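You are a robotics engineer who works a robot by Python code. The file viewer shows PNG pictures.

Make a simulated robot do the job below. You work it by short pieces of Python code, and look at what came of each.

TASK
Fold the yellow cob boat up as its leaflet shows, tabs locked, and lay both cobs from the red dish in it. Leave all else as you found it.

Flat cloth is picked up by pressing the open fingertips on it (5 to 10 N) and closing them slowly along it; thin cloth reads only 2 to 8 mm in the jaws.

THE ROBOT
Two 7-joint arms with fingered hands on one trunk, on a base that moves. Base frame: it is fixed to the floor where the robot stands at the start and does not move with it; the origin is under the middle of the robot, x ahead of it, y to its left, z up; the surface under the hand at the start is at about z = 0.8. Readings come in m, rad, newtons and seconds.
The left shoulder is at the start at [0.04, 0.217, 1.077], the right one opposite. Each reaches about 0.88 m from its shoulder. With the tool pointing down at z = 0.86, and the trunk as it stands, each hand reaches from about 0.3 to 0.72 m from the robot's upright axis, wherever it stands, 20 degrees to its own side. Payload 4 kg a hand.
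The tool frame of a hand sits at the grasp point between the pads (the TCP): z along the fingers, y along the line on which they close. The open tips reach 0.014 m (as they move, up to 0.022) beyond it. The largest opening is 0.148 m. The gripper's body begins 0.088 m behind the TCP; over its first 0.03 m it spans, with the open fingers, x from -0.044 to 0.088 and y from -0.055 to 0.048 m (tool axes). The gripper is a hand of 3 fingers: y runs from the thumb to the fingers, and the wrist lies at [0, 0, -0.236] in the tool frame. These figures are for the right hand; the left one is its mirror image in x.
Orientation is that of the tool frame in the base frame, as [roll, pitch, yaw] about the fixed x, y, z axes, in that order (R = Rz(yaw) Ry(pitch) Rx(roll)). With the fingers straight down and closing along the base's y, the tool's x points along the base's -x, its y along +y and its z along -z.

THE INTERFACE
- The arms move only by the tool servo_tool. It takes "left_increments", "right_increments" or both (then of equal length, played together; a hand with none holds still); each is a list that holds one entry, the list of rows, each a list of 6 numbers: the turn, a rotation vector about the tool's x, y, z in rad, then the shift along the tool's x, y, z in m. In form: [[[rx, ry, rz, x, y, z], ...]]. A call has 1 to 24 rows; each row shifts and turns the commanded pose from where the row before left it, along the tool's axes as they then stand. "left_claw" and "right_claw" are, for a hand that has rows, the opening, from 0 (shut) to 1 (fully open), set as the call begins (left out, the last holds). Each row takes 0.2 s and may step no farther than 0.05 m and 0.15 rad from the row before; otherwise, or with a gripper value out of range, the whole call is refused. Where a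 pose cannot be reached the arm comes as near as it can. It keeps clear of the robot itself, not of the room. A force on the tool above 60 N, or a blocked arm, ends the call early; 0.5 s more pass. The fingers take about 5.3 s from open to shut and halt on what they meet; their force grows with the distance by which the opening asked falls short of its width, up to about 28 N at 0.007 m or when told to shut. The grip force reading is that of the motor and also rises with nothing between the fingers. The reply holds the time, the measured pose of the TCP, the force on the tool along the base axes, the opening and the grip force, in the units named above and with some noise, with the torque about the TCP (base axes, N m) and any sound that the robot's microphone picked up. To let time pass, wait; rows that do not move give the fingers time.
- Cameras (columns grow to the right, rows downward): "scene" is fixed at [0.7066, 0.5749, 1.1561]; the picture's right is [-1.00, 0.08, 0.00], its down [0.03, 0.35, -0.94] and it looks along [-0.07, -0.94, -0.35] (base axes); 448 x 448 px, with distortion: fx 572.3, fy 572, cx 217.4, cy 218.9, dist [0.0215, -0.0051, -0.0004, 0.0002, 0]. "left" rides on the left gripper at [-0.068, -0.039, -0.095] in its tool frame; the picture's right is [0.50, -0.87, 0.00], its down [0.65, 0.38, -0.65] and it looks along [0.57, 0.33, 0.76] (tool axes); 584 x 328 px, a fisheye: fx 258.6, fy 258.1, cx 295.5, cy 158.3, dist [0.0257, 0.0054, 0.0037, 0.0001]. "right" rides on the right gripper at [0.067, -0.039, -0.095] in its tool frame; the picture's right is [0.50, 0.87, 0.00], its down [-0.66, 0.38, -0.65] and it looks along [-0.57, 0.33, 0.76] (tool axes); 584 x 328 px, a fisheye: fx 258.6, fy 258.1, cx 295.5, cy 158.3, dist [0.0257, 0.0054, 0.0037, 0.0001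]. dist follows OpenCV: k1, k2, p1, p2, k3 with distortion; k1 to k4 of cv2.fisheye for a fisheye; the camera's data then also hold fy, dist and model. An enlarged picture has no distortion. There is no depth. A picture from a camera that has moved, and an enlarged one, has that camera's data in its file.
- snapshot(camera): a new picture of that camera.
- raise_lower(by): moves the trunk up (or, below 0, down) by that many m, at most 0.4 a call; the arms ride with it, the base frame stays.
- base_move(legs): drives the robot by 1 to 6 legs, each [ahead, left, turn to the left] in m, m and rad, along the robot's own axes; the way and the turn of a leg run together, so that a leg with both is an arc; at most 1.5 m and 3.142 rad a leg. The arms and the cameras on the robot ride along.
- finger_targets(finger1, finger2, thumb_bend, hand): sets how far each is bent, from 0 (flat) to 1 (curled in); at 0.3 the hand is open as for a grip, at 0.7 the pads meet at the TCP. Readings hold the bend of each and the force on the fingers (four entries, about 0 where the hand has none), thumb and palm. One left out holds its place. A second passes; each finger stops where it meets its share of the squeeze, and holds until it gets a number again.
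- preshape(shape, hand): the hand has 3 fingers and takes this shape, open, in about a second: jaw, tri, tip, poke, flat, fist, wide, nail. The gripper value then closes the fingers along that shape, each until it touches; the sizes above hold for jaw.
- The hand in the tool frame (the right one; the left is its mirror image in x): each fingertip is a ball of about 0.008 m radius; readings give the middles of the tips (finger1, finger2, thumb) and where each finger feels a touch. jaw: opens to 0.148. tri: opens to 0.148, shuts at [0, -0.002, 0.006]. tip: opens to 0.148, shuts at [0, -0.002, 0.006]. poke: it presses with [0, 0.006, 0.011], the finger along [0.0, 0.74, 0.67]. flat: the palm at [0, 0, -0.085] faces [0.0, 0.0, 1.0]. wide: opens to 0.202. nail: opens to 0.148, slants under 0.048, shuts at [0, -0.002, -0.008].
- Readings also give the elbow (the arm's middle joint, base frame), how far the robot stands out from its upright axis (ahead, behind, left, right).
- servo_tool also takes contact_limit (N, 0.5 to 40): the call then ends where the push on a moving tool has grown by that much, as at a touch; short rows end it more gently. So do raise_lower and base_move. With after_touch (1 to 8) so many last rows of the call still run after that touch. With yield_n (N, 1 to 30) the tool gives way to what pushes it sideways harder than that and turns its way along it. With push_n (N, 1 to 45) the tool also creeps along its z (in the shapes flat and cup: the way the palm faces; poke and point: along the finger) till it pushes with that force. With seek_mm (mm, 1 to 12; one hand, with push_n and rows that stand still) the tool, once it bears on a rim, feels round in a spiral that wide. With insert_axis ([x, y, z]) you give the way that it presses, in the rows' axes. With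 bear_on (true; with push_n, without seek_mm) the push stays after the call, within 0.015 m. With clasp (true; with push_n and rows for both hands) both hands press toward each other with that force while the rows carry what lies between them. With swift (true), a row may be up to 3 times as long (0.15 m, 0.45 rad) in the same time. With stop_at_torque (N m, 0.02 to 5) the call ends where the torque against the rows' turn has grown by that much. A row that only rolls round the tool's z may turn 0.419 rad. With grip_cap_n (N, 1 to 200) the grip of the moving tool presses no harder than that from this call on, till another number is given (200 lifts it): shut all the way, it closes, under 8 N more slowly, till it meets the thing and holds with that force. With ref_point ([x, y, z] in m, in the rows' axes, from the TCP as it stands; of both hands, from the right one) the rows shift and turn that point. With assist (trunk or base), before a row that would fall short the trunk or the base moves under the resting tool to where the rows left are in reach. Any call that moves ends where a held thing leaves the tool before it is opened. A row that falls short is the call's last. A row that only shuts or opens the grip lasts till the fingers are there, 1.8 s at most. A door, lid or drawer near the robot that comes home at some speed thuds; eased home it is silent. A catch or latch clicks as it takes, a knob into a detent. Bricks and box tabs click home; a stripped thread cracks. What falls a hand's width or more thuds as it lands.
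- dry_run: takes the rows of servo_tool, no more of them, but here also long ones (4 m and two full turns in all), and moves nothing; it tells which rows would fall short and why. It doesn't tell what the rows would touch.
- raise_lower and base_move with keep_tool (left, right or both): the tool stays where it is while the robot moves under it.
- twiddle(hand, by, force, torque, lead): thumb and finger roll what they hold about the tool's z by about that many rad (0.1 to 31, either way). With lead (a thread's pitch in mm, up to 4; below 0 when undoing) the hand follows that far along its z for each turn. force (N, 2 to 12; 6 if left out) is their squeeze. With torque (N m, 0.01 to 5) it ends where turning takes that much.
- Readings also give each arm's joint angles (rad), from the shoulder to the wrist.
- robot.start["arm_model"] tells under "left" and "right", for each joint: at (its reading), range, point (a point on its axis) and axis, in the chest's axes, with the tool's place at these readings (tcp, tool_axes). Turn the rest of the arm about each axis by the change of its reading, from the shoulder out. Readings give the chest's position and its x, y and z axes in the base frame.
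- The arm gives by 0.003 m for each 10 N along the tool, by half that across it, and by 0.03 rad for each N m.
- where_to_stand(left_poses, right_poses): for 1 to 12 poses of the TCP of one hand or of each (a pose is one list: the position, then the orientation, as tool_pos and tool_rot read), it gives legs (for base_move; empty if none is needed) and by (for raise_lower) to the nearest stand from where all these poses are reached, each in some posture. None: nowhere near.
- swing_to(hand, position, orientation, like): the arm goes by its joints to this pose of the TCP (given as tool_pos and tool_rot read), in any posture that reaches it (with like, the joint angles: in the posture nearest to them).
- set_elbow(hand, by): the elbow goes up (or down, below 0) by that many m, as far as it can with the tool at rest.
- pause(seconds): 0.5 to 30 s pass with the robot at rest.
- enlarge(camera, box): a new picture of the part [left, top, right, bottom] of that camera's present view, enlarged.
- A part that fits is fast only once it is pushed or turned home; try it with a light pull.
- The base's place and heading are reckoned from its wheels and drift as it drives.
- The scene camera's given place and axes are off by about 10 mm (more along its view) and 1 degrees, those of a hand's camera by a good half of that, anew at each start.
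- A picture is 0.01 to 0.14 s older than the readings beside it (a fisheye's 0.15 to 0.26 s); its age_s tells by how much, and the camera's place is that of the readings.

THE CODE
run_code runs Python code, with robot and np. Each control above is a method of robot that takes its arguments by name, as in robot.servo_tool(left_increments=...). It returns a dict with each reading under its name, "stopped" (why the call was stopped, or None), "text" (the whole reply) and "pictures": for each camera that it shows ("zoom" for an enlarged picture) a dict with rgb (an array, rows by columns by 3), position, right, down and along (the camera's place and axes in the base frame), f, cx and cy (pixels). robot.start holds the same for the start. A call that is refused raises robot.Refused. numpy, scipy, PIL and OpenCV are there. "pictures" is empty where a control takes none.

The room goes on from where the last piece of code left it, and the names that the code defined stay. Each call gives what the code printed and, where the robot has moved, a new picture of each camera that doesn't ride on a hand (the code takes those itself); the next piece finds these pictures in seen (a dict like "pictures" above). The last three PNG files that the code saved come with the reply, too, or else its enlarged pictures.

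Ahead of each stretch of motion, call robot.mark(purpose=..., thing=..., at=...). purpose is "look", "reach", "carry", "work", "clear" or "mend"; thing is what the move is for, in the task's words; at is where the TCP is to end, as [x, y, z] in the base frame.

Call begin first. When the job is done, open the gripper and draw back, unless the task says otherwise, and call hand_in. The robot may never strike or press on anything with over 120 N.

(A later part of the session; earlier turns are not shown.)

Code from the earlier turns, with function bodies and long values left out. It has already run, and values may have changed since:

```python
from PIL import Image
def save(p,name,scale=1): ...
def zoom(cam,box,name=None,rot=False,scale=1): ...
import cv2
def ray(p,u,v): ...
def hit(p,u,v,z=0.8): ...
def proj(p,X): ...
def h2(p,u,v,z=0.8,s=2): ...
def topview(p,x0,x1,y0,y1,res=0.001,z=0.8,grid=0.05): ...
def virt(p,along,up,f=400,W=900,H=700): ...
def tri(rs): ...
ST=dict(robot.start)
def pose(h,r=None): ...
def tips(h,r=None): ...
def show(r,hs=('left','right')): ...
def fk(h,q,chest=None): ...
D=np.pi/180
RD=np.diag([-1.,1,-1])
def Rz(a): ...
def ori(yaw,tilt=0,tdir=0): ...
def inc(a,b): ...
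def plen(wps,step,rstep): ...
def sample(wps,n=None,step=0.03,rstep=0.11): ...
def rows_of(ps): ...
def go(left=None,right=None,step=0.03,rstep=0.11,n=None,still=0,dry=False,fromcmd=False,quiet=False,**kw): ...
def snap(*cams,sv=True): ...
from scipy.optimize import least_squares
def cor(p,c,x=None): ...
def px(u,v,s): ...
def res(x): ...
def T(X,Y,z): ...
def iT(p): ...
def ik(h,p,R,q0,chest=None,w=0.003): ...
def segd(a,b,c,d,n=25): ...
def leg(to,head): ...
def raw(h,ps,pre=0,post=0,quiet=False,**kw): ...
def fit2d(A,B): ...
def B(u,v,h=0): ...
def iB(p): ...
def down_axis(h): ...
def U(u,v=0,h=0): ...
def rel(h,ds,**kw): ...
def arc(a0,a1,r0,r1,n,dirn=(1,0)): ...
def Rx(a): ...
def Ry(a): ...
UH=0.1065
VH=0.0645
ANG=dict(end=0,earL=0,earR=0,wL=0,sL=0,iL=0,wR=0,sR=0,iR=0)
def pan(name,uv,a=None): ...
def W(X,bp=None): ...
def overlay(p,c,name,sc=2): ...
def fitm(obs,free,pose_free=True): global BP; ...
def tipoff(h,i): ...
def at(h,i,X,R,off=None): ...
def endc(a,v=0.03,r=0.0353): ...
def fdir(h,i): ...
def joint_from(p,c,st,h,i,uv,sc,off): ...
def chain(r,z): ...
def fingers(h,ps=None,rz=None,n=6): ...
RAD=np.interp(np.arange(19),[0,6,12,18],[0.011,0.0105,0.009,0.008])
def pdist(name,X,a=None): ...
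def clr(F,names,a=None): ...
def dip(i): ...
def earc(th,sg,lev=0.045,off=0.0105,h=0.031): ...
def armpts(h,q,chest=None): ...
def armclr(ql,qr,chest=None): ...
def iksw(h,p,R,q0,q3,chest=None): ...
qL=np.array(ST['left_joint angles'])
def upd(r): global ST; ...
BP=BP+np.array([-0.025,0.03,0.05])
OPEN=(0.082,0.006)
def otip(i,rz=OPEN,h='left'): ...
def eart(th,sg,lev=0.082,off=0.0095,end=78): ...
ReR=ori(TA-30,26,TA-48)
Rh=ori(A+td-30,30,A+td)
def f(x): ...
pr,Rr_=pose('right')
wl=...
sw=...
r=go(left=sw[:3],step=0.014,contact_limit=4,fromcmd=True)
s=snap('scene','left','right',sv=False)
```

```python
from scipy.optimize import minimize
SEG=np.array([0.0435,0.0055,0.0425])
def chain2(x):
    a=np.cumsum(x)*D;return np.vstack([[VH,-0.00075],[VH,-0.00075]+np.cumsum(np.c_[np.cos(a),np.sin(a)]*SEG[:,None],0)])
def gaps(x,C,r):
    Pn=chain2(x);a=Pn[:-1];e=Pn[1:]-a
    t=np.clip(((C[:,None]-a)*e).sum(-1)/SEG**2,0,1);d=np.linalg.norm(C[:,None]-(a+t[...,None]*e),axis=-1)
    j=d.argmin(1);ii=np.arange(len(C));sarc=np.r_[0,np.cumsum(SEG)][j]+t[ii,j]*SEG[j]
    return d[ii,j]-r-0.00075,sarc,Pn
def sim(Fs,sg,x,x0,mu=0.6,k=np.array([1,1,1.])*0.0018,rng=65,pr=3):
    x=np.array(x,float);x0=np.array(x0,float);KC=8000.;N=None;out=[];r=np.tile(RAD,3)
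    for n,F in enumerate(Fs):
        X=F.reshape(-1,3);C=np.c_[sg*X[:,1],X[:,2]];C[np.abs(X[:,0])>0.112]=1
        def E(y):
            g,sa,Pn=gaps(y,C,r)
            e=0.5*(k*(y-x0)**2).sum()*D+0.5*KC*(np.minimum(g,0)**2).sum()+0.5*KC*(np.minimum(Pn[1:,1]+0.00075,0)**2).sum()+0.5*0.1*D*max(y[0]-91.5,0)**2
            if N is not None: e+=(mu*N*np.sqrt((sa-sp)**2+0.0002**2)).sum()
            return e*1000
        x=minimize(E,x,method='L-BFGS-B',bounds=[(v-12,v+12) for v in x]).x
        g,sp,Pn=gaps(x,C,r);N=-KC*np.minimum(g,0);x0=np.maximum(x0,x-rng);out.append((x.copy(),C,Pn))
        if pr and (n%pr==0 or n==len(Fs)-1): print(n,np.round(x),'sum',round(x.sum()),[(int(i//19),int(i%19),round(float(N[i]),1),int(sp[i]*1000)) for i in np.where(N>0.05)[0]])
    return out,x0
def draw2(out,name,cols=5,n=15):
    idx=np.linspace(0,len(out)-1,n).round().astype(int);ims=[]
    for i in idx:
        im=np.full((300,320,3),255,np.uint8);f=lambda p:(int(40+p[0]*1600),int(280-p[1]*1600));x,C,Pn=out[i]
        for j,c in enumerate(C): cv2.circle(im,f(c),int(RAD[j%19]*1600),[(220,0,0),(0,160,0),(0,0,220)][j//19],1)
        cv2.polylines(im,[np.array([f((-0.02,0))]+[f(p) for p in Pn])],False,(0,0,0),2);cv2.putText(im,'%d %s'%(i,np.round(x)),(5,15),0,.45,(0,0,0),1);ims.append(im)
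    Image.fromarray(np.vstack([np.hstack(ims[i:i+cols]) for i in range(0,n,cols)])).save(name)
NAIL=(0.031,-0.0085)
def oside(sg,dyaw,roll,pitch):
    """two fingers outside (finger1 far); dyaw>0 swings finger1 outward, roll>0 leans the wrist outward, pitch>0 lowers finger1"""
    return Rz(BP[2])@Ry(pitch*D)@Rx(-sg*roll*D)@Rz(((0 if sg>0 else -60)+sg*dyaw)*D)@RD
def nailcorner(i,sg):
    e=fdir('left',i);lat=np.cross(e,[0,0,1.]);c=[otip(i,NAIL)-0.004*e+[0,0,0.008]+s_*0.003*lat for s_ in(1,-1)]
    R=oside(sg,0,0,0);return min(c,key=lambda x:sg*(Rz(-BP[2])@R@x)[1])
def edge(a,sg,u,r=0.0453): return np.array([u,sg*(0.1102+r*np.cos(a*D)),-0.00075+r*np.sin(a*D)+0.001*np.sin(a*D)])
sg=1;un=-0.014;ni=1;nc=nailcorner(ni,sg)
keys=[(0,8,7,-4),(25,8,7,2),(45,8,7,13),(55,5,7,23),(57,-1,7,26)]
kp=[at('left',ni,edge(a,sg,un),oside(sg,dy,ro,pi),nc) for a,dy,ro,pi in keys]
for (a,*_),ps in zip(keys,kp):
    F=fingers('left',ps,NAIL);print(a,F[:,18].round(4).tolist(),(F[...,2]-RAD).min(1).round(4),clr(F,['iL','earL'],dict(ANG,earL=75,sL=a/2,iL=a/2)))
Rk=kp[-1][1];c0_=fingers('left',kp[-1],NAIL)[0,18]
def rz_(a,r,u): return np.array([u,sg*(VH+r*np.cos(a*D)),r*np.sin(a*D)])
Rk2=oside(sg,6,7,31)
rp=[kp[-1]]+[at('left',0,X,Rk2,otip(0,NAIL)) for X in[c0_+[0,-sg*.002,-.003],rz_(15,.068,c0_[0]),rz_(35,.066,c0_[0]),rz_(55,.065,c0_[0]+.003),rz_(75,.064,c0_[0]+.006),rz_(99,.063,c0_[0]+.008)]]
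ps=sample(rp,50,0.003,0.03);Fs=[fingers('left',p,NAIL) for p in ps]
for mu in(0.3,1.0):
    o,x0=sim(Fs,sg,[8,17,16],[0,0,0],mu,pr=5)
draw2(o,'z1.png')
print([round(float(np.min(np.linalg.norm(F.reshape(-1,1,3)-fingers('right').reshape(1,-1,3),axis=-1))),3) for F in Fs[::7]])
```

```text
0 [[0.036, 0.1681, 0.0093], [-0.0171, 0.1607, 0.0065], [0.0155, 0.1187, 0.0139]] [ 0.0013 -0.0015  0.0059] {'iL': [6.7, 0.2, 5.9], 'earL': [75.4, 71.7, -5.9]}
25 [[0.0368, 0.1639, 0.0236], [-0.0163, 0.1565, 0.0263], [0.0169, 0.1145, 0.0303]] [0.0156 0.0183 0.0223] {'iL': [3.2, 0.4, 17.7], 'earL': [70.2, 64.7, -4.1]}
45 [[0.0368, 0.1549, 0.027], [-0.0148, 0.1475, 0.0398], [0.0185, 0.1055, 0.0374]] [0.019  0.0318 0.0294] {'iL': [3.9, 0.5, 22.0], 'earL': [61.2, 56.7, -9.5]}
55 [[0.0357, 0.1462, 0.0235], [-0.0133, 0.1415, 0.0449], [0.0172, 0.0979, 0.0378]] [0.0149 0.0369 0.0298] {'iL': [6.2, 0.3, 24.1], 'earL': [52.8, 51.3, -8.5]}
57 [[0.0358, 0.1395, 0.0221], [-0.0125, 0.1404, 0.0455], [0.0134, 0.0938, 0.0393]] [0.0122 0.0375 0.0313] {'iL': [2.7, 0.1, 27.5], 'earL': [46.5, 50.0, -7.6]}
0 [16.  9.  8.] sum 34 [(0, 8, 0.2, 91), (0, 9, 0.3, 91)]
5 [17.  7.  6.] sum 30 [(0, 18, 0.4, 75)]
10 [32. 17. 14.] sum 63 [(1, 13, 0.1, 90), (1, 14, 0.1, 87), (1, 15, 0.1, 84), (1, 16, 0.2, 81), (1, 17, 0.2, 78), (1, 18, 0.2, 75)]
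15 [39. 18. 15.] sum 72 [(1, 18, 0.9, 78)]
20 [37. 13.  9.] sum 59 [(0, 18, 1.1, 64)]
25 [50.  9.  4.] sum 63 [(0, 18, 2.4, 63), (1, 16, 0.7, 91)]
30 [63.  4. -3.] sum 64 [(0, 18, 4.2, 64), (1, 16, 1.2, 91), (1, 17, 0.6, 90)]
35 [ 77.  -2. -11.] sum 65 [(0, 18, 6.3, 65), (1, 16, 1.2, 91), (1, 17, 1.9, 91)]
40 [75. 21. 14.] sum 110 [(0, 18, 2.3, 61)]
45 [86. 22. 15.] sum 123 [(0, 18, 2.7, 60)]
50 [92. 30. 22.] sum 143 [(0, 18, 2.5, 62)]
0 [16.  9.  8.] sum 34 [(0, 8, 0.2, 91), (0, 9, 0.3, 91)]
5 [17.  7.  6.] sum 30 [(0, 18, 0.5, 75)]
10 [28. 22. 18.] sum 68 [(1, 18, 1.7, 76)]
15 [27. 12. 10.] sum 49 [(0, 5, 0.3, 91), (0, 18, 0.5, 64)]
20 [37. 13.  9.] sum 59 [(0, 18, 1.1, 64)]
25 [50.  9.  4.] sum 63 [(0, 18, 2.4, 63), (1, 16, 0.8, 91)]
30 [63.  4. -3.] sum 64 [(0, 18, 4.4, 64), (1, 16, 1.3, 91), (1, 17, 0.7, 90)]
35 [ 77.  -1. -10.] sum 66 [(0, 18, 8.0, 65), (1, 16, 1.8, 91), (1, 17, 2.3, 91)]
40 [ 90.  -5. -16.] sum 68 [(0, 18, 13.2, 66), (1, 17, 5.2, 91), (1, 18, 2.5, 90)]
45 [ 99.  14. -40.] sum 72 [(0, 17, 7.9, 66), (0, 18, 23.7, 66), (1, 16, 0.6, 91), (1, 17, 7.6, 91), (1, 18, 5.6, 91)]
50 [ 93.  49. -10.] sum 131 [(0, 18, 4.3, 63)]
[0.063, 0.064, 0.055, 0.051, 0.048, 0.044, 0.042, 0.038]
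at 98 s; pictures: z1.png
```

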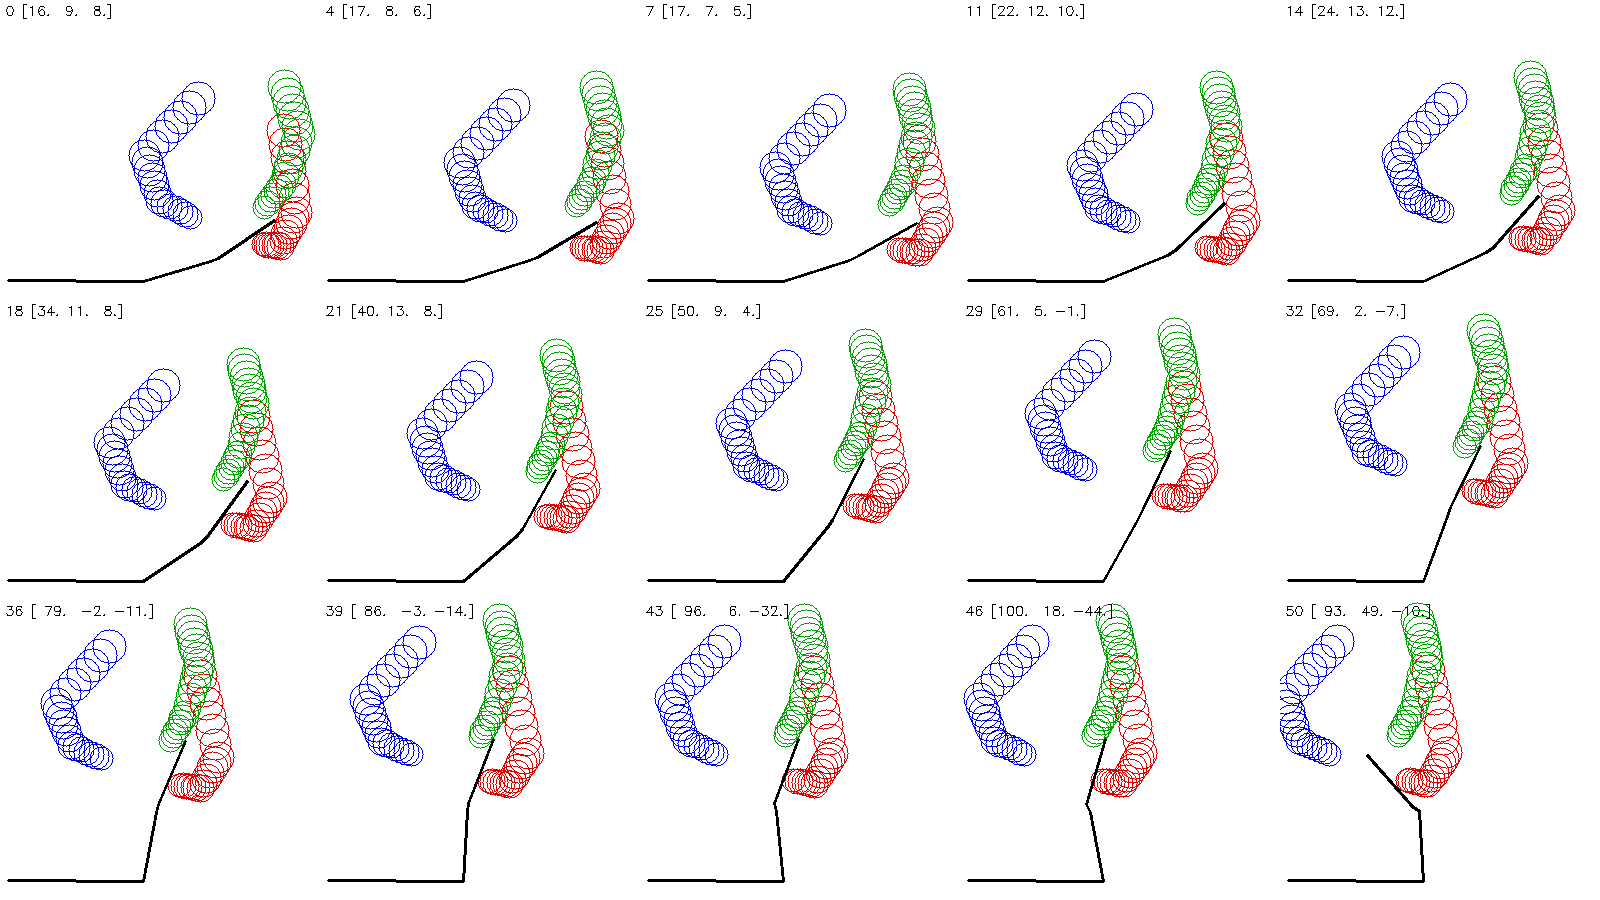

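```python
def raise_path(sg,ps0,rollk=1.0):
    c=fingers('left',ps0,NAIL)[0,18];u=c[0]
    pol=lambda a,r,u:np.array([u,sg*(VH+r*np.cos(a*D)),r*np.sin(a*D)])
    K=[((-28,12,22),c+[0,-sg*.003,0]),((-24,24,6),np.array([u+.004,sg*.129,.025])),((-8,27,0),pol(36,.059,u+.014)),((0,22,0),pol(60,.054,u+.026)),((0,18,0),pol(86,.052,u+.036))]
    return [at('left',0,X,oside(sg,o[0],o[1]*rollk,o[2]),otip(0,NAIL)) for o,X in K]
un=-0.032
for sg,rk in((-1,0.7),(1,1.0)):
    nc=nailcorner(1 if sg>0 else 2,sg);ni=1 if sg>0 else 2
    kp=[at('left',ni,edge(a,sg,un),oside(sg,dy,ro,pi),nc) for a,dy,ro,pi in keys]
    rp=raise_path(sg,kp[-1],rk)
    ear='earL' if sg>0 else 'earR'
    for p in kp+rp:
        F=fingers('left',p,NAIL);ql,e=iksw('left',*p,qL,-1.8)
        print(F[:,18].round(3).tolist(),clr(F,[ear],dict(ANG,earL=75)),round(float(np.min(np.linalg.norm(F.reshape(-1,1,3)-fingers('right').reshape(1,-1,3),axis=-1))),3),round(e,4),ql[3].round(2),armclr(ql,ST['right_joint angles']),'Ymax',iT(W(F.reshape(-1,3)))[:,1].max().round(3))
    ps=sample([kp[-1]]+rp,50,0.003,0.03);Fs=[fingers('left',p,NAIL) for p in ps]
    o,x0=sim(Fs,sg,[8,17,16],[0,0,0],1.0,pr=5);draw2(o,'z%d.png'%(1 if sg>0 else 2))
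```

```text
[[0.018, -0.168, 0.009], [-0.002, -0.119, 0.014], [-0.035, -0.161, 0.006]] {'earR': [51.0, 13.4, 68.7]} 0.093 0.0 1.32 (0.029, 0.084) Ymax -0.002
[[0.019, -0.164, 0.024], [-0.001, -0.114, 0.03], [-0.034, -0.156, 0.026]] {'earR': [44.5, 13.4, 63.0]} 0.096 0.0 1.22 (0.031, 0.106) Ymax 0.003
[[0.019, -0.155, 0.027], [0.001, -0.105, 0.037], [-0.033, -0.147, 0.04]] {'earR': [35.5, 14.4, 57.9]} 0.095 0.0 1.02 (0.024, 0.15) Ymax 0.012
[[0.018, -0.146, 0.023], [-0.001, -0.098, 0.038], [-0.031, -0.142, 0.045]] {'earR': [26.9, 18.4, 54.5]} 0.091 0.0 0.78 (0.003, 0.183) Ymax 0.02
[[0.018, -0.14, 0.022], [-0.005, -0.094, 0.039], [-0.03, -0.14, 0.046]] {'earR': [20.4, 23.9, 53.4]} 0.086 0.0 0.7 (-0.004, 0.193) Ymax 0.024
[[0.018, -0.137, 0.022], [-0.023, -0.108, 0.043], [-0.027, -0.161, 0.036]] {'earR': [17.5, 37.8, 62.2]} 0.075 0.0 0.79 (-0.003, 0.17) Ymax 0.002
[[0.022, -0.129, 0.025], [-0.02, -0.099, 0.039], [-0.028, -0.15, 0.024]] {'earR': [9.6, 36.1, 53.6]} 0.069 0.0 1.08 (0.009, 0.111) Ymax 0.006
[[0.032, -0.112, 0.035], [-0.001, -0.072, 0.048], [-0.021, -0.119, 0.032]] {'earR': [-3.3, 38.1, 34.9]} 0.073 0.0 1.21 (0.03, 0.106) Ymax 0.035
[[0.044, -0.091, 0.047], [0.017, -0.047, 0.059], [-0.01, -0.092, 0.047]] {'earR': [-8.8, 53.1, 31.0]} 0.058 0.0 1.29 (0.059, 0.135) Ymax 0.065
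[[0.054, -0.068, 0.052], [0.027, -0.023, 0.062], [0.0, -0.068, 0.052]] {'earR': [3.1, 69.9, 41.2]} 0.048 0.0 1.35 (0.054, 0.163) Ymax 0.092
0 [16.  9.  8.] sum 34 [(0, 8, 0.2, 91), (0, 9, 0.3, 91)]
5 [ 6. 21. 21.] sum 48 [(0, 18, 0.7, 78), (2, 18, 2.2, 91)]
10 [0. 0. 0.] sum 0 []
15 [0. 0. 0.] sum 0 []
20 [0. 0. 0.] sum 0 []
25 [0. 0. 0.] sum 0 []
30 [0. 0. 0.] sum 0 []
35 [0. 0. 0.] sum 0 []
40 [0. 0. 0.] sum 0 []
45 [0. 0. 0.] sum 0 []
50 [0. 0. 0.] sum 0 []
[[0.018, 0.168, 0.009], [-0.035, 0.161, 0.006], [-0.002, 0.119, 0.014]] {'earL': [72.8, 79.9, 6.2]} 0.072 0.0 1.97 (0.085, 0.376) Ymax 0.284
[[0.019, 0.164, 0.024], [-0.034, 0.156, 0.026], [-0.001, 0.114, 0.03]] {'earL': [66.7, 73.4, 4.8]} 0.07 0.0 1.88 (0.087, 0.379) Ymax 0.28
[[0.019, 0.155, 0.027], [-0.033, 0.147, 0.04], [0.001, 0.105, 0.037]] {'earL': [57.6, 66.2, 1.3]} 0.065 0.0 1.68 (0.091, 0.387) Ymax 0.272
[[0.018, 0.146, 0.023], [-0.031, 0.142, 0.045], [-0.001, 0.098, 0.038]] {'earL': [49.0, 61.4, 3.7]} 0.06 0.0 1.49 (0.096, 0.388) Ymax 0.262
[[0.018, 0.14, 0.022], [-0.03, 0.14, 0.046], [-0.005, 0.094, 0.039]] {'earL': [42.5, 60.2, 9.2]} 0.054 0.0 1.44 (0.096, 0.386) Ymax 0.253
[[0.018, 0.137, 0.022], [-0.028, 0.161, 0.035], [-0.022, 0.109, 0.045]] {'earL': [39.6, 74.4, 33.4]} 0.07 0.0 1.55 (0.102, 0.398) Ymax 0.282
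[[0.022, 0.129, 0.025], [-0.028, 0.149, 0.021], [-0.02, 0.1, 0.042]] {'earL': [32.6, 63.8, 27.8]} 0.069 0.0 1.82 (0.096, 0.4) Ymax 0.274
[[0.032, 0.112, 0.035], [-0.021, 0.119, 0.031], [-0.001, 0.075, 0.054]] {'earL': [18.4, 36.5, 15.2]} 0.043 0.0 1.87 (0.081, 0.381) Ymax 0.245
[[0.044, 0.091, 0.047], [-0.01, 0.091, 0.047], [0.017, 0.048, 0.064]] {'earL': [0.6, 17.3, 33.2]} 0.035 0.0 1.81 (0.067, 0.352) Ymax 0.216
[[0.054, 0.068, 0.052], [0.0, 0.068, 0.052], [0.027, 0.024, 0.066]] {'earL': [-3.2, 18.3, 53.4]} 0.04 0.0 1.75 (0.058, 0.329) Ymax 0.19
0 [16.  9.  8.] sum 34 [(0, 8, 0.2, 91), (0, 9, 0.3, 91)]
5 [ 5. 22. 21.] sum 48 [(0, 18, 0.5, 78), (1, 18, 2.2, 91)]
10 [ 0. -0.  0.] sum 0 []
15 [ 0. -0.  0.] sum 0 []
20 [ 0. -0.  0.] sum 0 []
25 [ 0. -0.  0.] sum 0 []
30 [ 0. -0.  0.] sum 0 []
35 [ 0. -0.  0.] sum 0 []
40 [ 0. -0.  0.] sum 0 []
45 [ 0. -0.  0.] sum 0 []
50 [ 0. -0.  0.] sum 0 []
at 98 s; pictures: z2.png, z1.png
```

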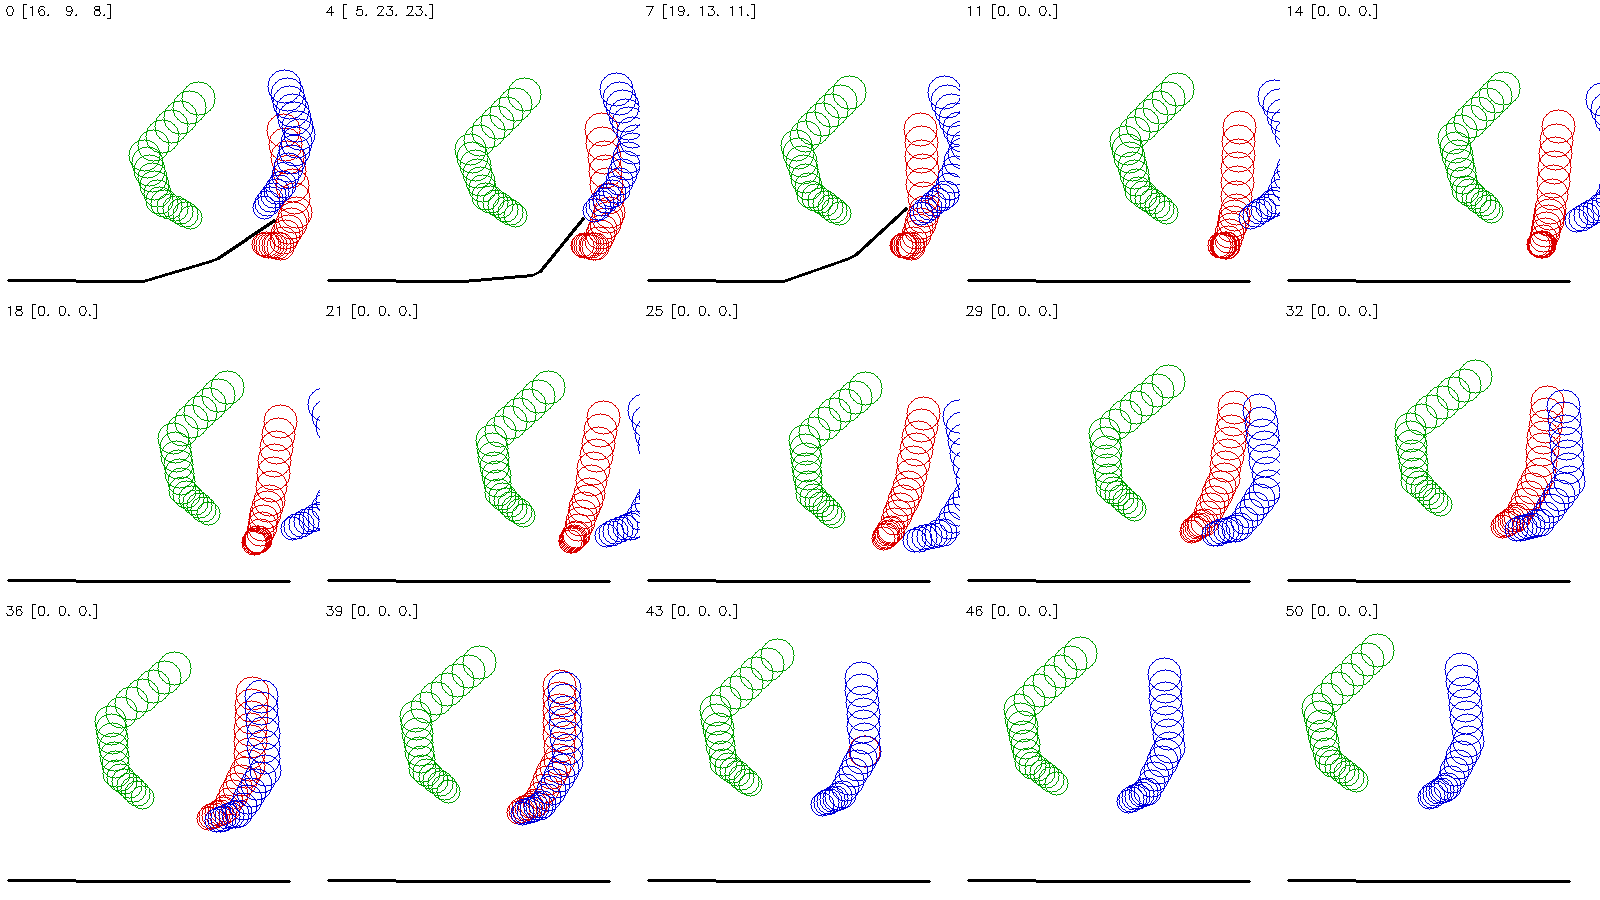

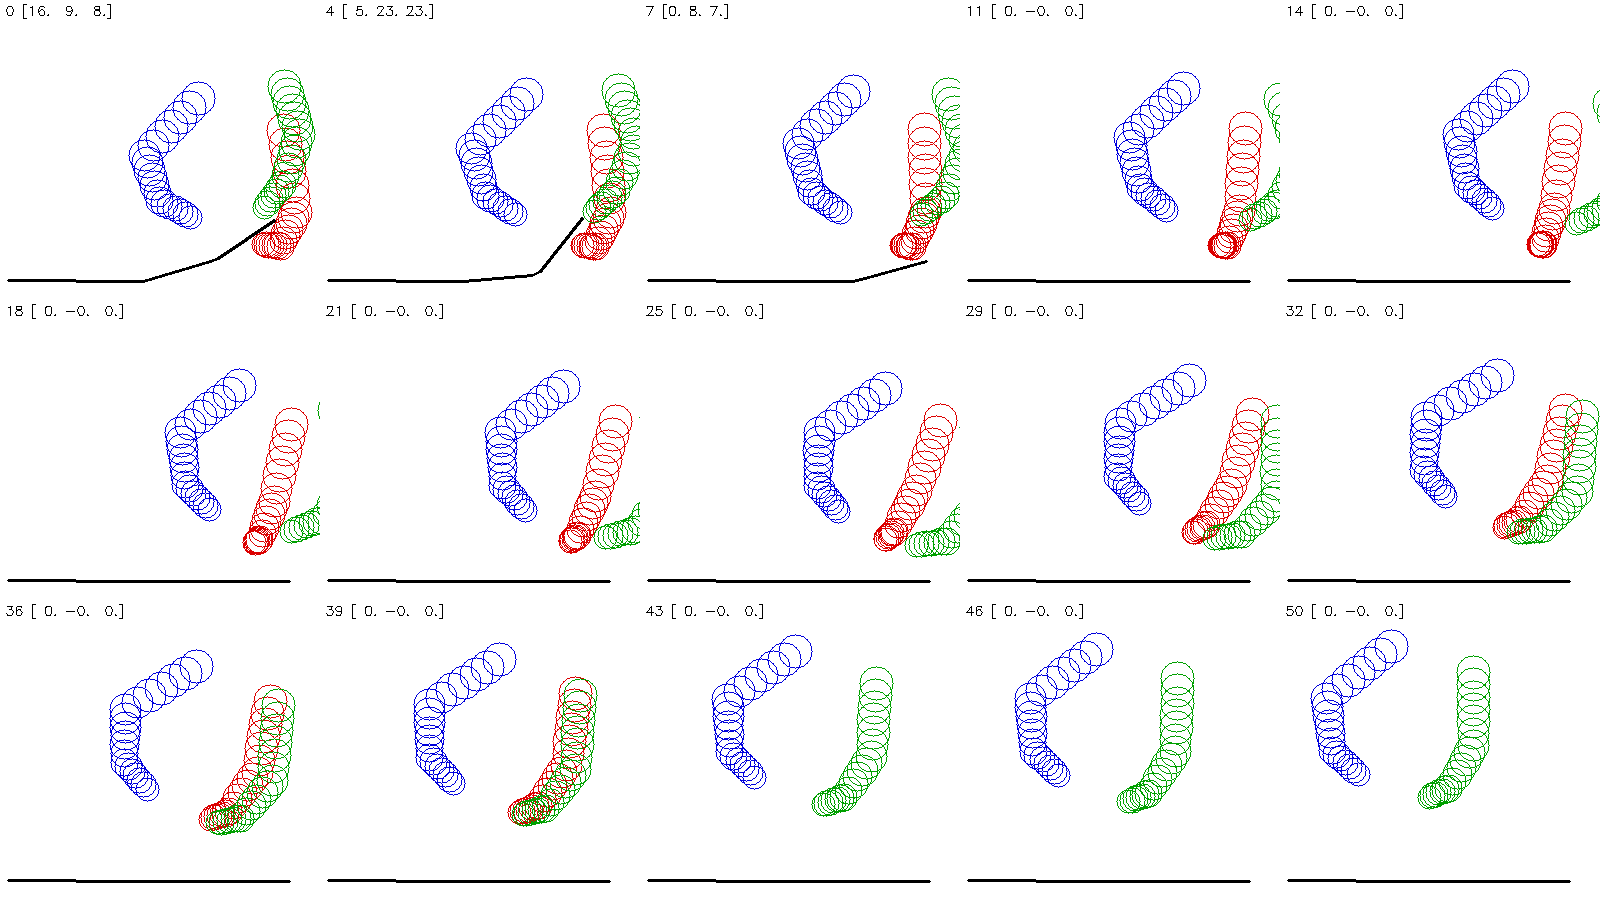

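```python
def sim(Fs,sg,x,x0,mu=0.6,k=np.array([1,1,1.])*0.0018,rng=65,pr=3):
    x=np.array(x,float);x0=np.array(x0,float);KC=8000.;N=None;out=[];r=np.tile(RAD,3)
    for n,F in enumerate(Fs):
        X=F.reshape(-1,3);C=np.c_[sg*X[:,1],X[:,2]];C[np.abs(X[:,0])>0.112]=1
        def E(y):
            g,sa,Pn=gaps(y,C,r)
            e=0.5*(k*(y-x0)**2).sum()*D+0.5*KC*(np.minimum(g,0)**2).sum()+0.5*KC*(np.minimum(Pn[1:,1]+0.00075,0)**2).sum()+0.5*0.1*D*max(y[0]-91.5,0)**2
            if N is not None: e+=(mu*N*np.sqrt((sa-sp)**2+0.0002**2)).sum()
            return e*1000
        for it in range(12):
            y=minimize(E,x,method='L-BFGS-B',bounds=[(v-1.5,v+1.5) for v in x]).x;dd=np.abs(y-x).max();x=y
            if dd<1.4: break
        g,sp,Pn=gaps(x,C,r);N=-KC*np.minimum(g,0);x0=np.maximum(x0,x-rng);out.append((x.copy(),C,Pn))
        if pr and (n%pr==0 or n==len(Fs)-1): print(n,np.round(x),'sum',round(x.sum()),[(int(i//19),int(i%19),round(float(N[i]),1),int(sp[i]*1000)) for i in np.where(N>0.05)[0]])
    return out,x0
def ofor(sg,dv2,dh2,dh3,rz=NAIL):
    n_,i_=(1,2) if sg>0 else (2,1)
    def f(o):
        R=Rz(-BP[2])@oside(sg,*o);a=R@(otip(n_,rz)-otip(0,rz));b=R@(otip(i_,rz)-otip(0,rz));return [sg*a[1]-dv2,a[2]-dh2,b[2]-dh3]
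    return oside(sg,*least_squares(f,[0,10,0],gtol=1e-14).x)
def raise_path(sg,ps0,rk=1.0):
    c=fingers('left',ps0,NAIL)[0,18];u=c[0]
    pol=lambda a,r,u:np.array([u,sg*(VH+r*np.cos(a*D)),r*np.sin(a*D)])
    K=[((.027,.022,.023),c+[0,-sg*.002,0]),((.026,.002,.017),np.array([u+.003,sg*.133,.023])),((.008,-.002,.019*rk),pol(34,.061,u+.012)),((0,0,.017*rk),pol(60,.055,u+.024)),((0,0,.014*rk),pol(86,.052,u+.034))]
    return [at('left',0,X,ofor(sg,*o),otip(0,NAIL)) for o,X in K]
rp=raise_path(1,kp[-1])
ps=sample([kp[-1]]+rp,70,0.003,0.03);Fs=[fingers('left',p,NAIL) for p in ps]
o,x0=sim(Fs,1,[8,17,16],[0,0,0],1.0,pr=5);draw2(o,'z1.png')
```

```text
0 [16.  9.  8.] sum 34 [(0, 8, 0.2, 91), (0, 9, 0.3, 91)]
5 [ 8. 19. 18.] sum 45 [(0, 8, 1.2, 91), (1, 18, 0.7, 91)]
10 [19. 16. 14.] sum 49 [(0, 5, 0.8, 91)]
15 [23. 18. 16.] sum 57 [(0, 4, 1.0, 91)]
20 [24. 20. 19.] sum 63 [(0, 4, 1.1, 91), (2, 18, 0.4, 71)]
25 [27. 16. 14.] sum 57 [(0, 5, 0.6, 91)]
30 [24. 16. 15.] sum 55 [(0, 5, 0.5, 91), (0, 6, 0.3, 91)]
35 [25. 16. 14.] sum 54 [(0, 6, 0.7, 91)]
40 [26. 16. 14.] sum 56 [(0, 7, 0.6, 91)]
45 [32. 14. 10.] sum 56 [(0, 18, 2.3, 61)]
50 [44.  7.  2.] sum 53 [(0, 18, 1.8, 58)]
55 [56.  6. -1.] sum 61 [(0, 18, 2.2, 55)]
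60 [67.  8. -0.] sum 74 [(0, 18, 2.4, 54), (1, 18, 0.3, 54)]
65 [82.  3. -6.] sum 79 [(0, 18, 1.3, 52), (1, 18, 1.3, 52)]
70 [93. 15. -6.] sum 102 [(0, 18, 3.2, 51), (1, 18, 3.2, 51)]
at 98 s; pictures: z1.png
```

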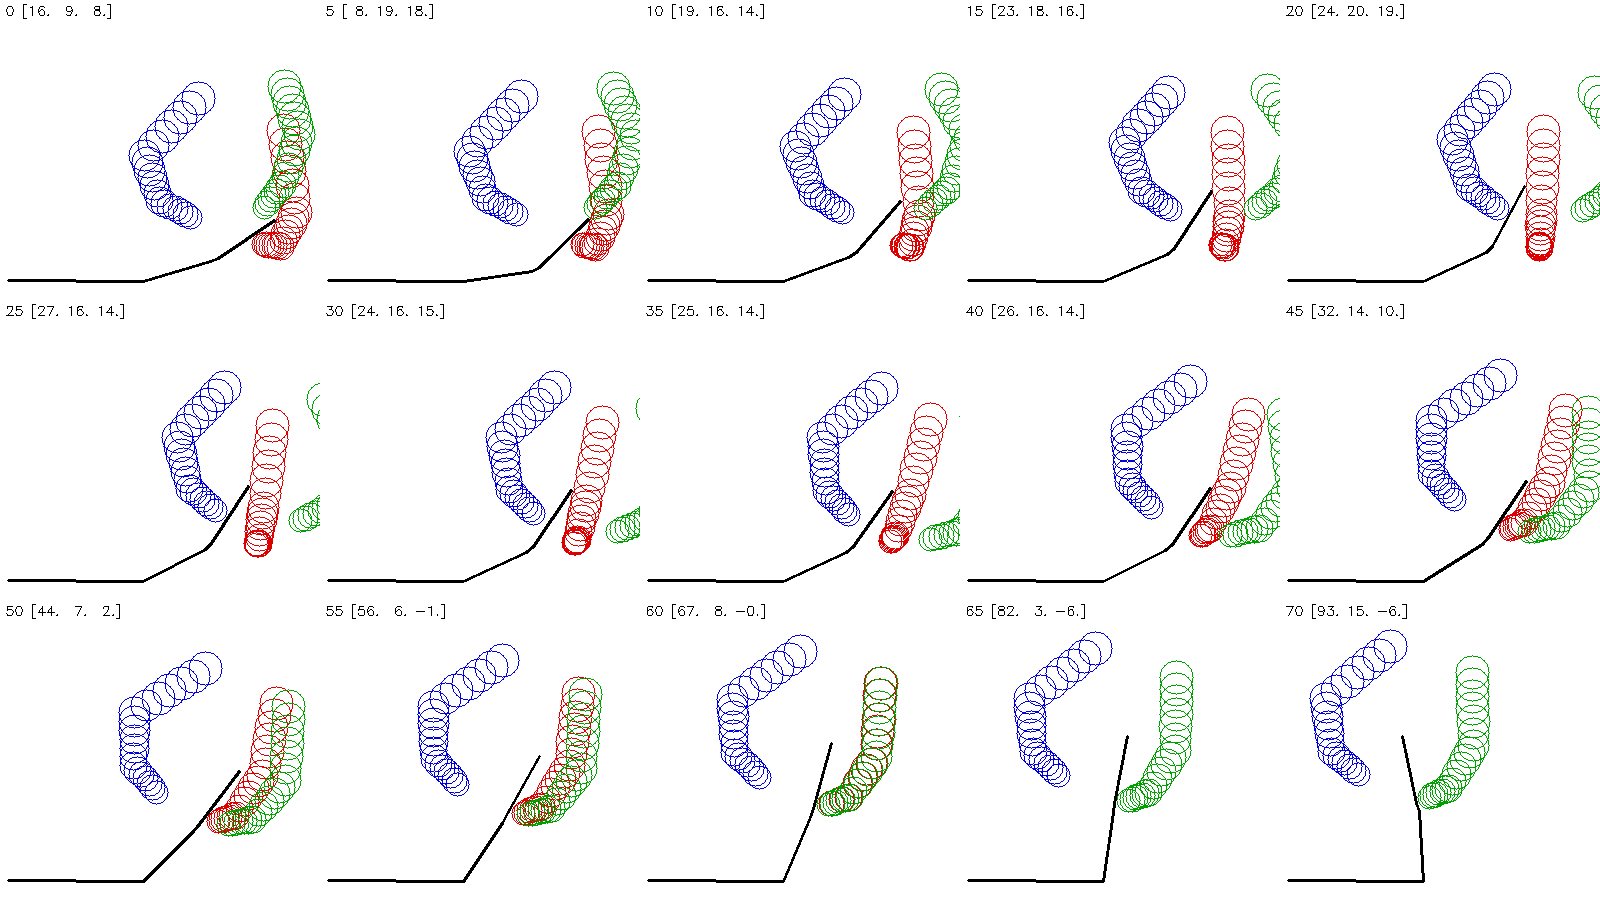

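```python
sg=1;ni=1;nc=nailcorner(ni,sg);un=-0.032
R0n=oside(sg,8,7,-4)
hov=at('left',ni,(un,sg*0.163,0.004),R0n,nc)
robot.mark(purpose='reach',thing='yellow cob boat',at=list(hov[0]))
wl=[at('left',1,X,ReR,otip(1)) for X in[eart(118,1,lev=.072)+[0,0,.002],eart(95,1,lev=.074)+[0,0,.004],eart(70,1,lev=.078)+[0,0,.010],(0.025,0.125,0.045)]]
go(left=wl,step=0.02,fromcmd=True,quiet=True)
go(left=[(hov[0]+U(0.004,0.004,0.065),R0n),(hov[0]+U(-0.003,0.003,0.03),R0n),hov],n=20,left_claw=0.315,fromcmd=True)
print(iB(tips('left')))
s=snap('scene','left','right',sv=False);ANG['earL']=75
overlay(s['scene'],'scene','z1.png');overlay(s['left'],'left','z2.png');overlay(s['right'],'right','z3.png')
```

```text
t 104.0 stopped: None
left pos [0.5401, 0.2955, 0.8049] rot [-3.006, 0.053, -2.828] F [0.1, -0.2, -0.8] w 0.0478 gf 0.0 ff [0.0, 0.0, 0.1, 0.0, 0.1, 0.0] bend [0.61, 0.61, 0.5]
  tips(tool) [[-0.0264, 0.0145, -0.0072], [0.0266, 0.0144, -0.0077], [0.0007, -0.0321, -0.008]] elbow [0.339, 0.5374, 1.0776] q [1.651, 1.438, -1.782, 1.958, -2.08, 1.546, -0.719]
  * right_still pressing with 15
  * right_touch [[0.0424, 0.02, 0.0146], None, [0.005, -0.0497, 0.0142]]
  * left joints allow a turn about the tool's z of [2.269, -3.665]
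[[ 0.0198  0.1737  0.0103]
 [-0.0326  0.1662  0.008 ]
 [-0.0008  0.1242  0.0159]]
snap 28
at 104 s; pictures: scene, z1.png, z2.png, z3.png
```

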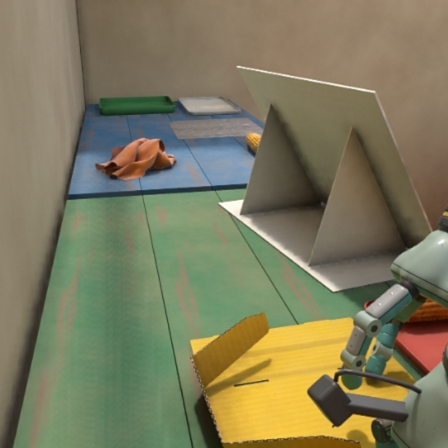

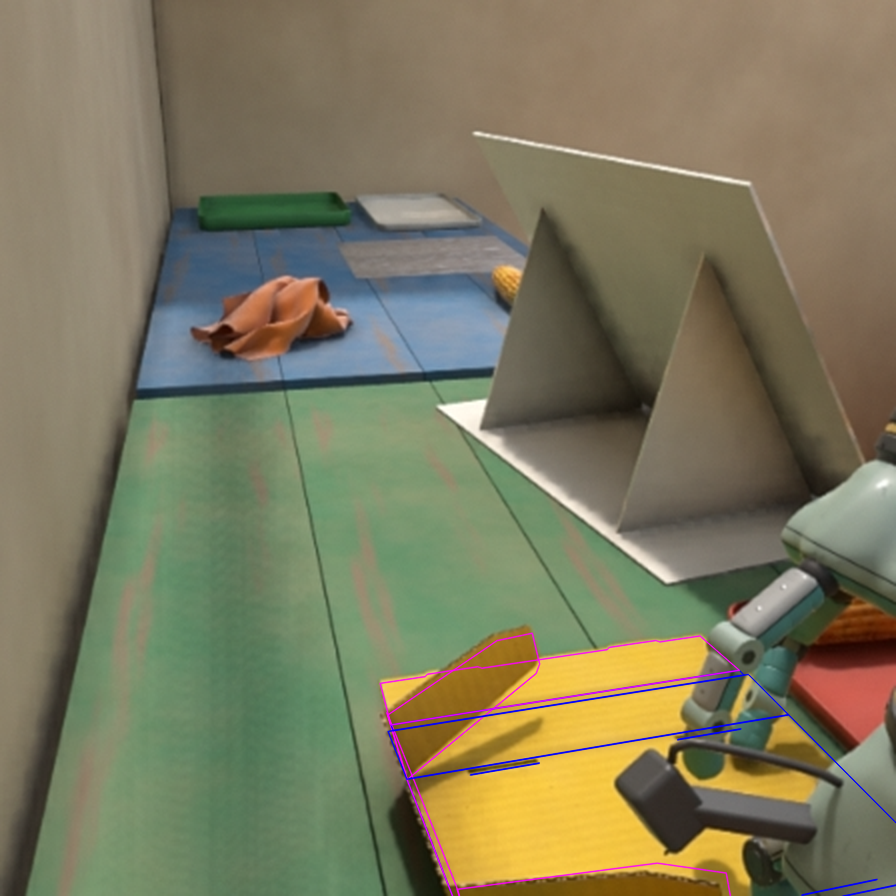

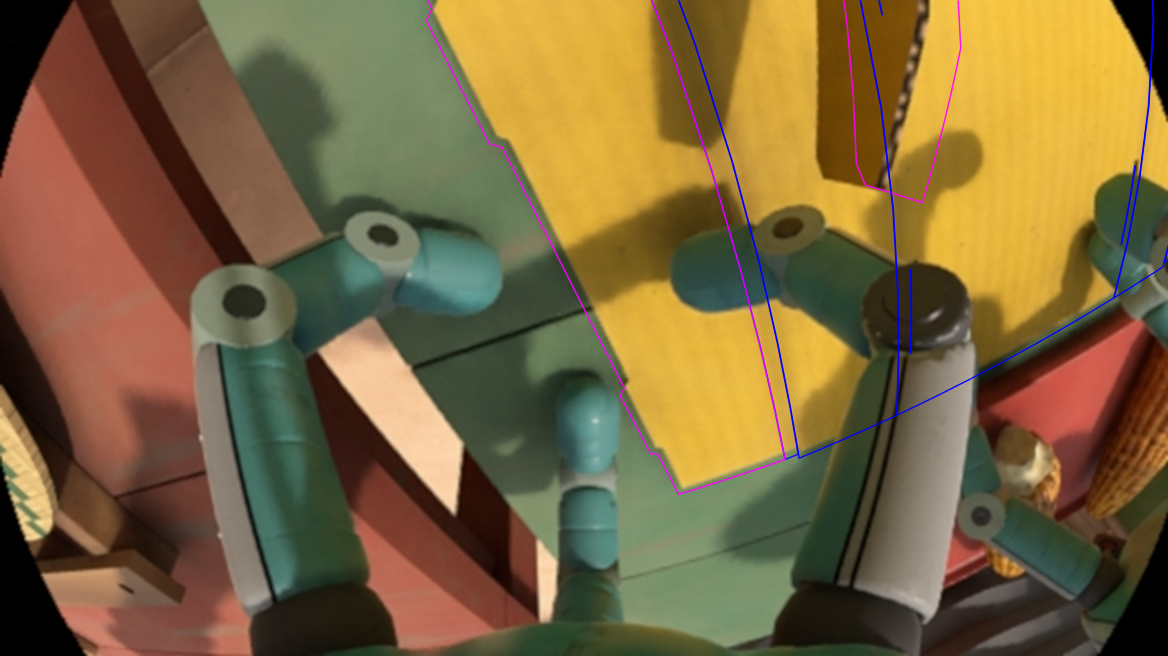

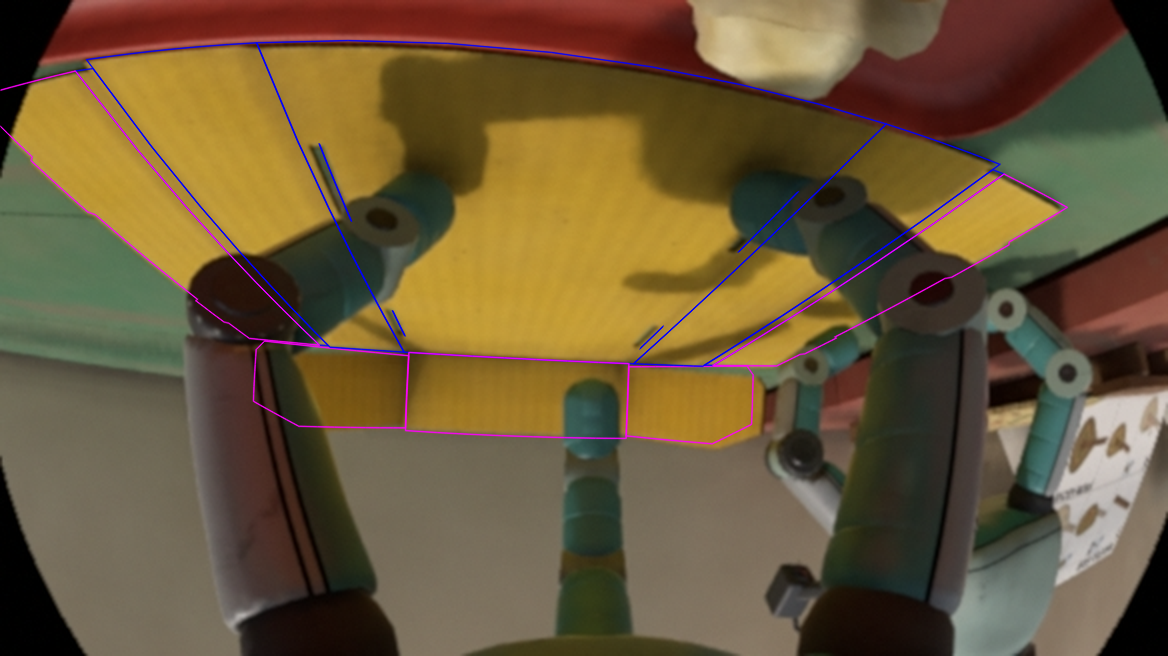

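```python
Lx=s['left']
fitm([('left',Lx,2,(682,488),'base',(-.1005,.1555)),('left',Lx,2,(507,143),'base',(.0394,.1555)),('left',Lx,2,(629,380),'base',(-.0394,.1555)),('left',Lx,2,(801,452),'base',(-UH,.108)),('scene',s['scene'],2,(470,775),'base',(.075,-.0593)),
 ('left',Lx,2,(879,186),'earL',(.1322,.1635)),('left',Lx,2,(823,177),'earL',(.112,.1635)),('scene',s['scene'],2,(529,627),'earR',(.1322,-.1635))],['earL','earR','end'])
def fb(h,r=None):
    r=r or ST; f=np.array(r.get(h+'_mean force',r[h+'_ft_force'])); return f@Rz(BP[2])
def ncpos(): p,R=pose('left');return iB(p+R@(nc+tipoff('left',ni)-otip(ni,NAIL)))
print(ncpos())
p0,Rc=pose('left');dv=0.1555-0.0025-ncpos()[1]
robot.mark(purpose='work',thing='yellow cob boat',at=list(p0+U(0,dv,-0.002)))
raw('left',sample([(p0,Rc),(p0+U(0,dv),Rc)],6),pre=5,post=2,push_n=3,bear_on=True,insert_axis=down_axis('left'))
print(ncpos(),fb('left'),iB(tips('left')))
s=snap('left','right',sv=False)
Zx=zoom('left',[240,130,360,250],'z1.png',False,1.5)
```

```text
BP [0.5827 0.0866 0.8012] 9.79 {'end': 74.0, 'earL': 67.6, 'earR': 63.4, 'wL': 0, 'sL': 0, 'iL': 0, 'wR': 0, 'sR': 0, 'iR': 0} res mm [1.1 1.  0.9 1.1 2.  0.4 0.2 0.2]
[-0.0307  0.1627  0.0008]
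t 107.2 stopped: None
left pos [0.5406, 0.2877, 0.8043] rot [-3.007, 0.049, -2.829] F [-0.5, 3.8, 4.0] w 0.048 gf 0.1 ff [0.0, 7.2, 0.0, 0.0, 0.1, 0.0] bend [0.61, 0.61, 0.5]
  tips(tool) [[-0.0264, 0.0145, -0.0072], [0.0275, 0.0169, -0.0074], [0.0007, -0.0321, -0.008]] elbow [0.3452, 0.5316, 1.0765] q [1.641, 1.412, -1.78, 1.953, -2.084, 1.541, -0.698]
  * left_mean force [-0.18, 3.58, 5.07]
  * left_still pressing with 3
  * left_touch [None, [0.0234, 0.0154, -0.0009], None]
  * right_mean force [1.39, -1.7, 14.88]
  * right_still pressing with 15
  * right_touch [[0.0426, 0.0197, 0.0146], None, [0.0055, -0.0505, 0.0139]]
  * left joints allow a turn about the tool's z of [2.269, -3.665]
[-0.0327  0.1573 -0.0004] [0.4314 3.5585 5.07  ] [[ 0.0178  0.1677  0.0096]
 [-0.0358  0.1625  0.0068]
 [-0.0028  0.1182  0.0153]]
snap 29
at 107 s; pictures: scene, z1.png
```

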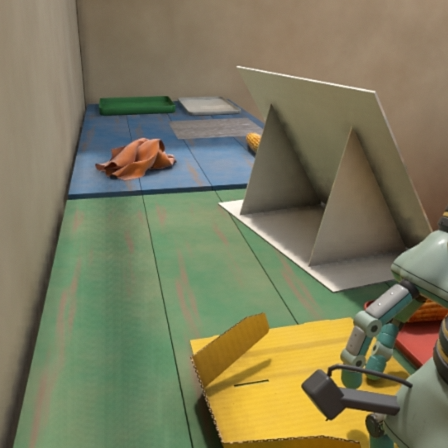

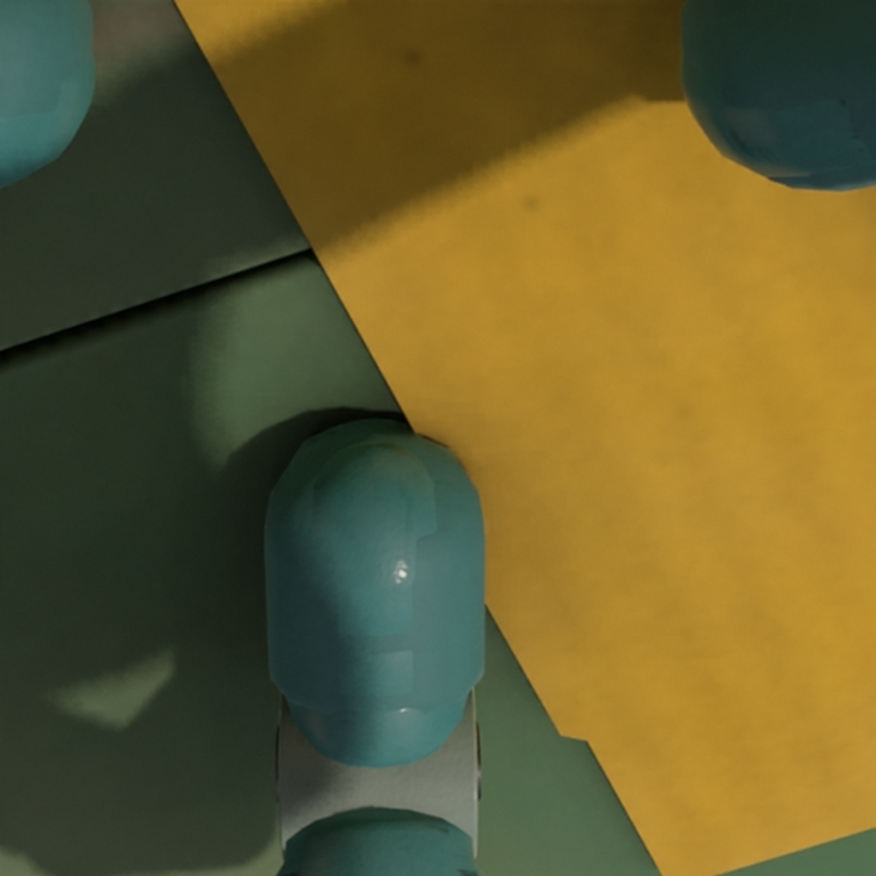

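```python
rel('left',[(0,-.0013,0),(0,-.0006,.0015),(0,-.0003,.002),(0,-.0003,.002),(0,-.0005,.0025)],post=2)
print(ncpos(),fb('left'),iB(tips('left')))
s=snap('left','right',sv=False)
Zx=zoom('left',[240,130,360,250],'z1.png',False,1.5)
Zy=zoom('right',[440,60,560,180],'z2.png',True,1.5)
```

```text
t 109.2 stopped: None
left pos [0.5405, 0.2869, 0.8102] rot [-3.009, 0.052, -2.831] F [0.5, 7.5, 0.5] w 0.0484 gf 0.1 ff [0.1, 9.5, 0.1, 0.1, 0.1, 0.0] bend [0.61, 0.61, 0.5]
  tips(tool) [[-0.0264, 0.0145, -0.0072], [0.0275, 0.0169, -0.0074], [0.0007, -0.0321, -0.008]] elbow [0.3464, 0.5325, 1.0775] q [1.653, 1.412, -1.77, 1.958, -2.086, 1.566, -0.707]
  * left_mean force [1.28, 7.47, 0.31]
  * left_touch [None, [0.0275, 0.0112, -0.0019], None]
  * right_mean force [0.68, -1.89, 15.49]
  * right_still pressing with 15
  * right_touch [[0.043, 0.0194, 0.0153], None, [0.0044, -0.0498, 0.0148]]
  * left joints allow a turn about the tool's z of [2.269, -3.665]
[-0.0329  0.1565  0.0055] [2.5315 7.1436 0.31  ] [[ 0.0176  0.1669  0.0156]
 [-0.036   0.1618  0.0127]
 [-0.0032  0.1174  0.0211]]
snap 30
at 109 s; pictures: scene, z1.png, z2.png
```

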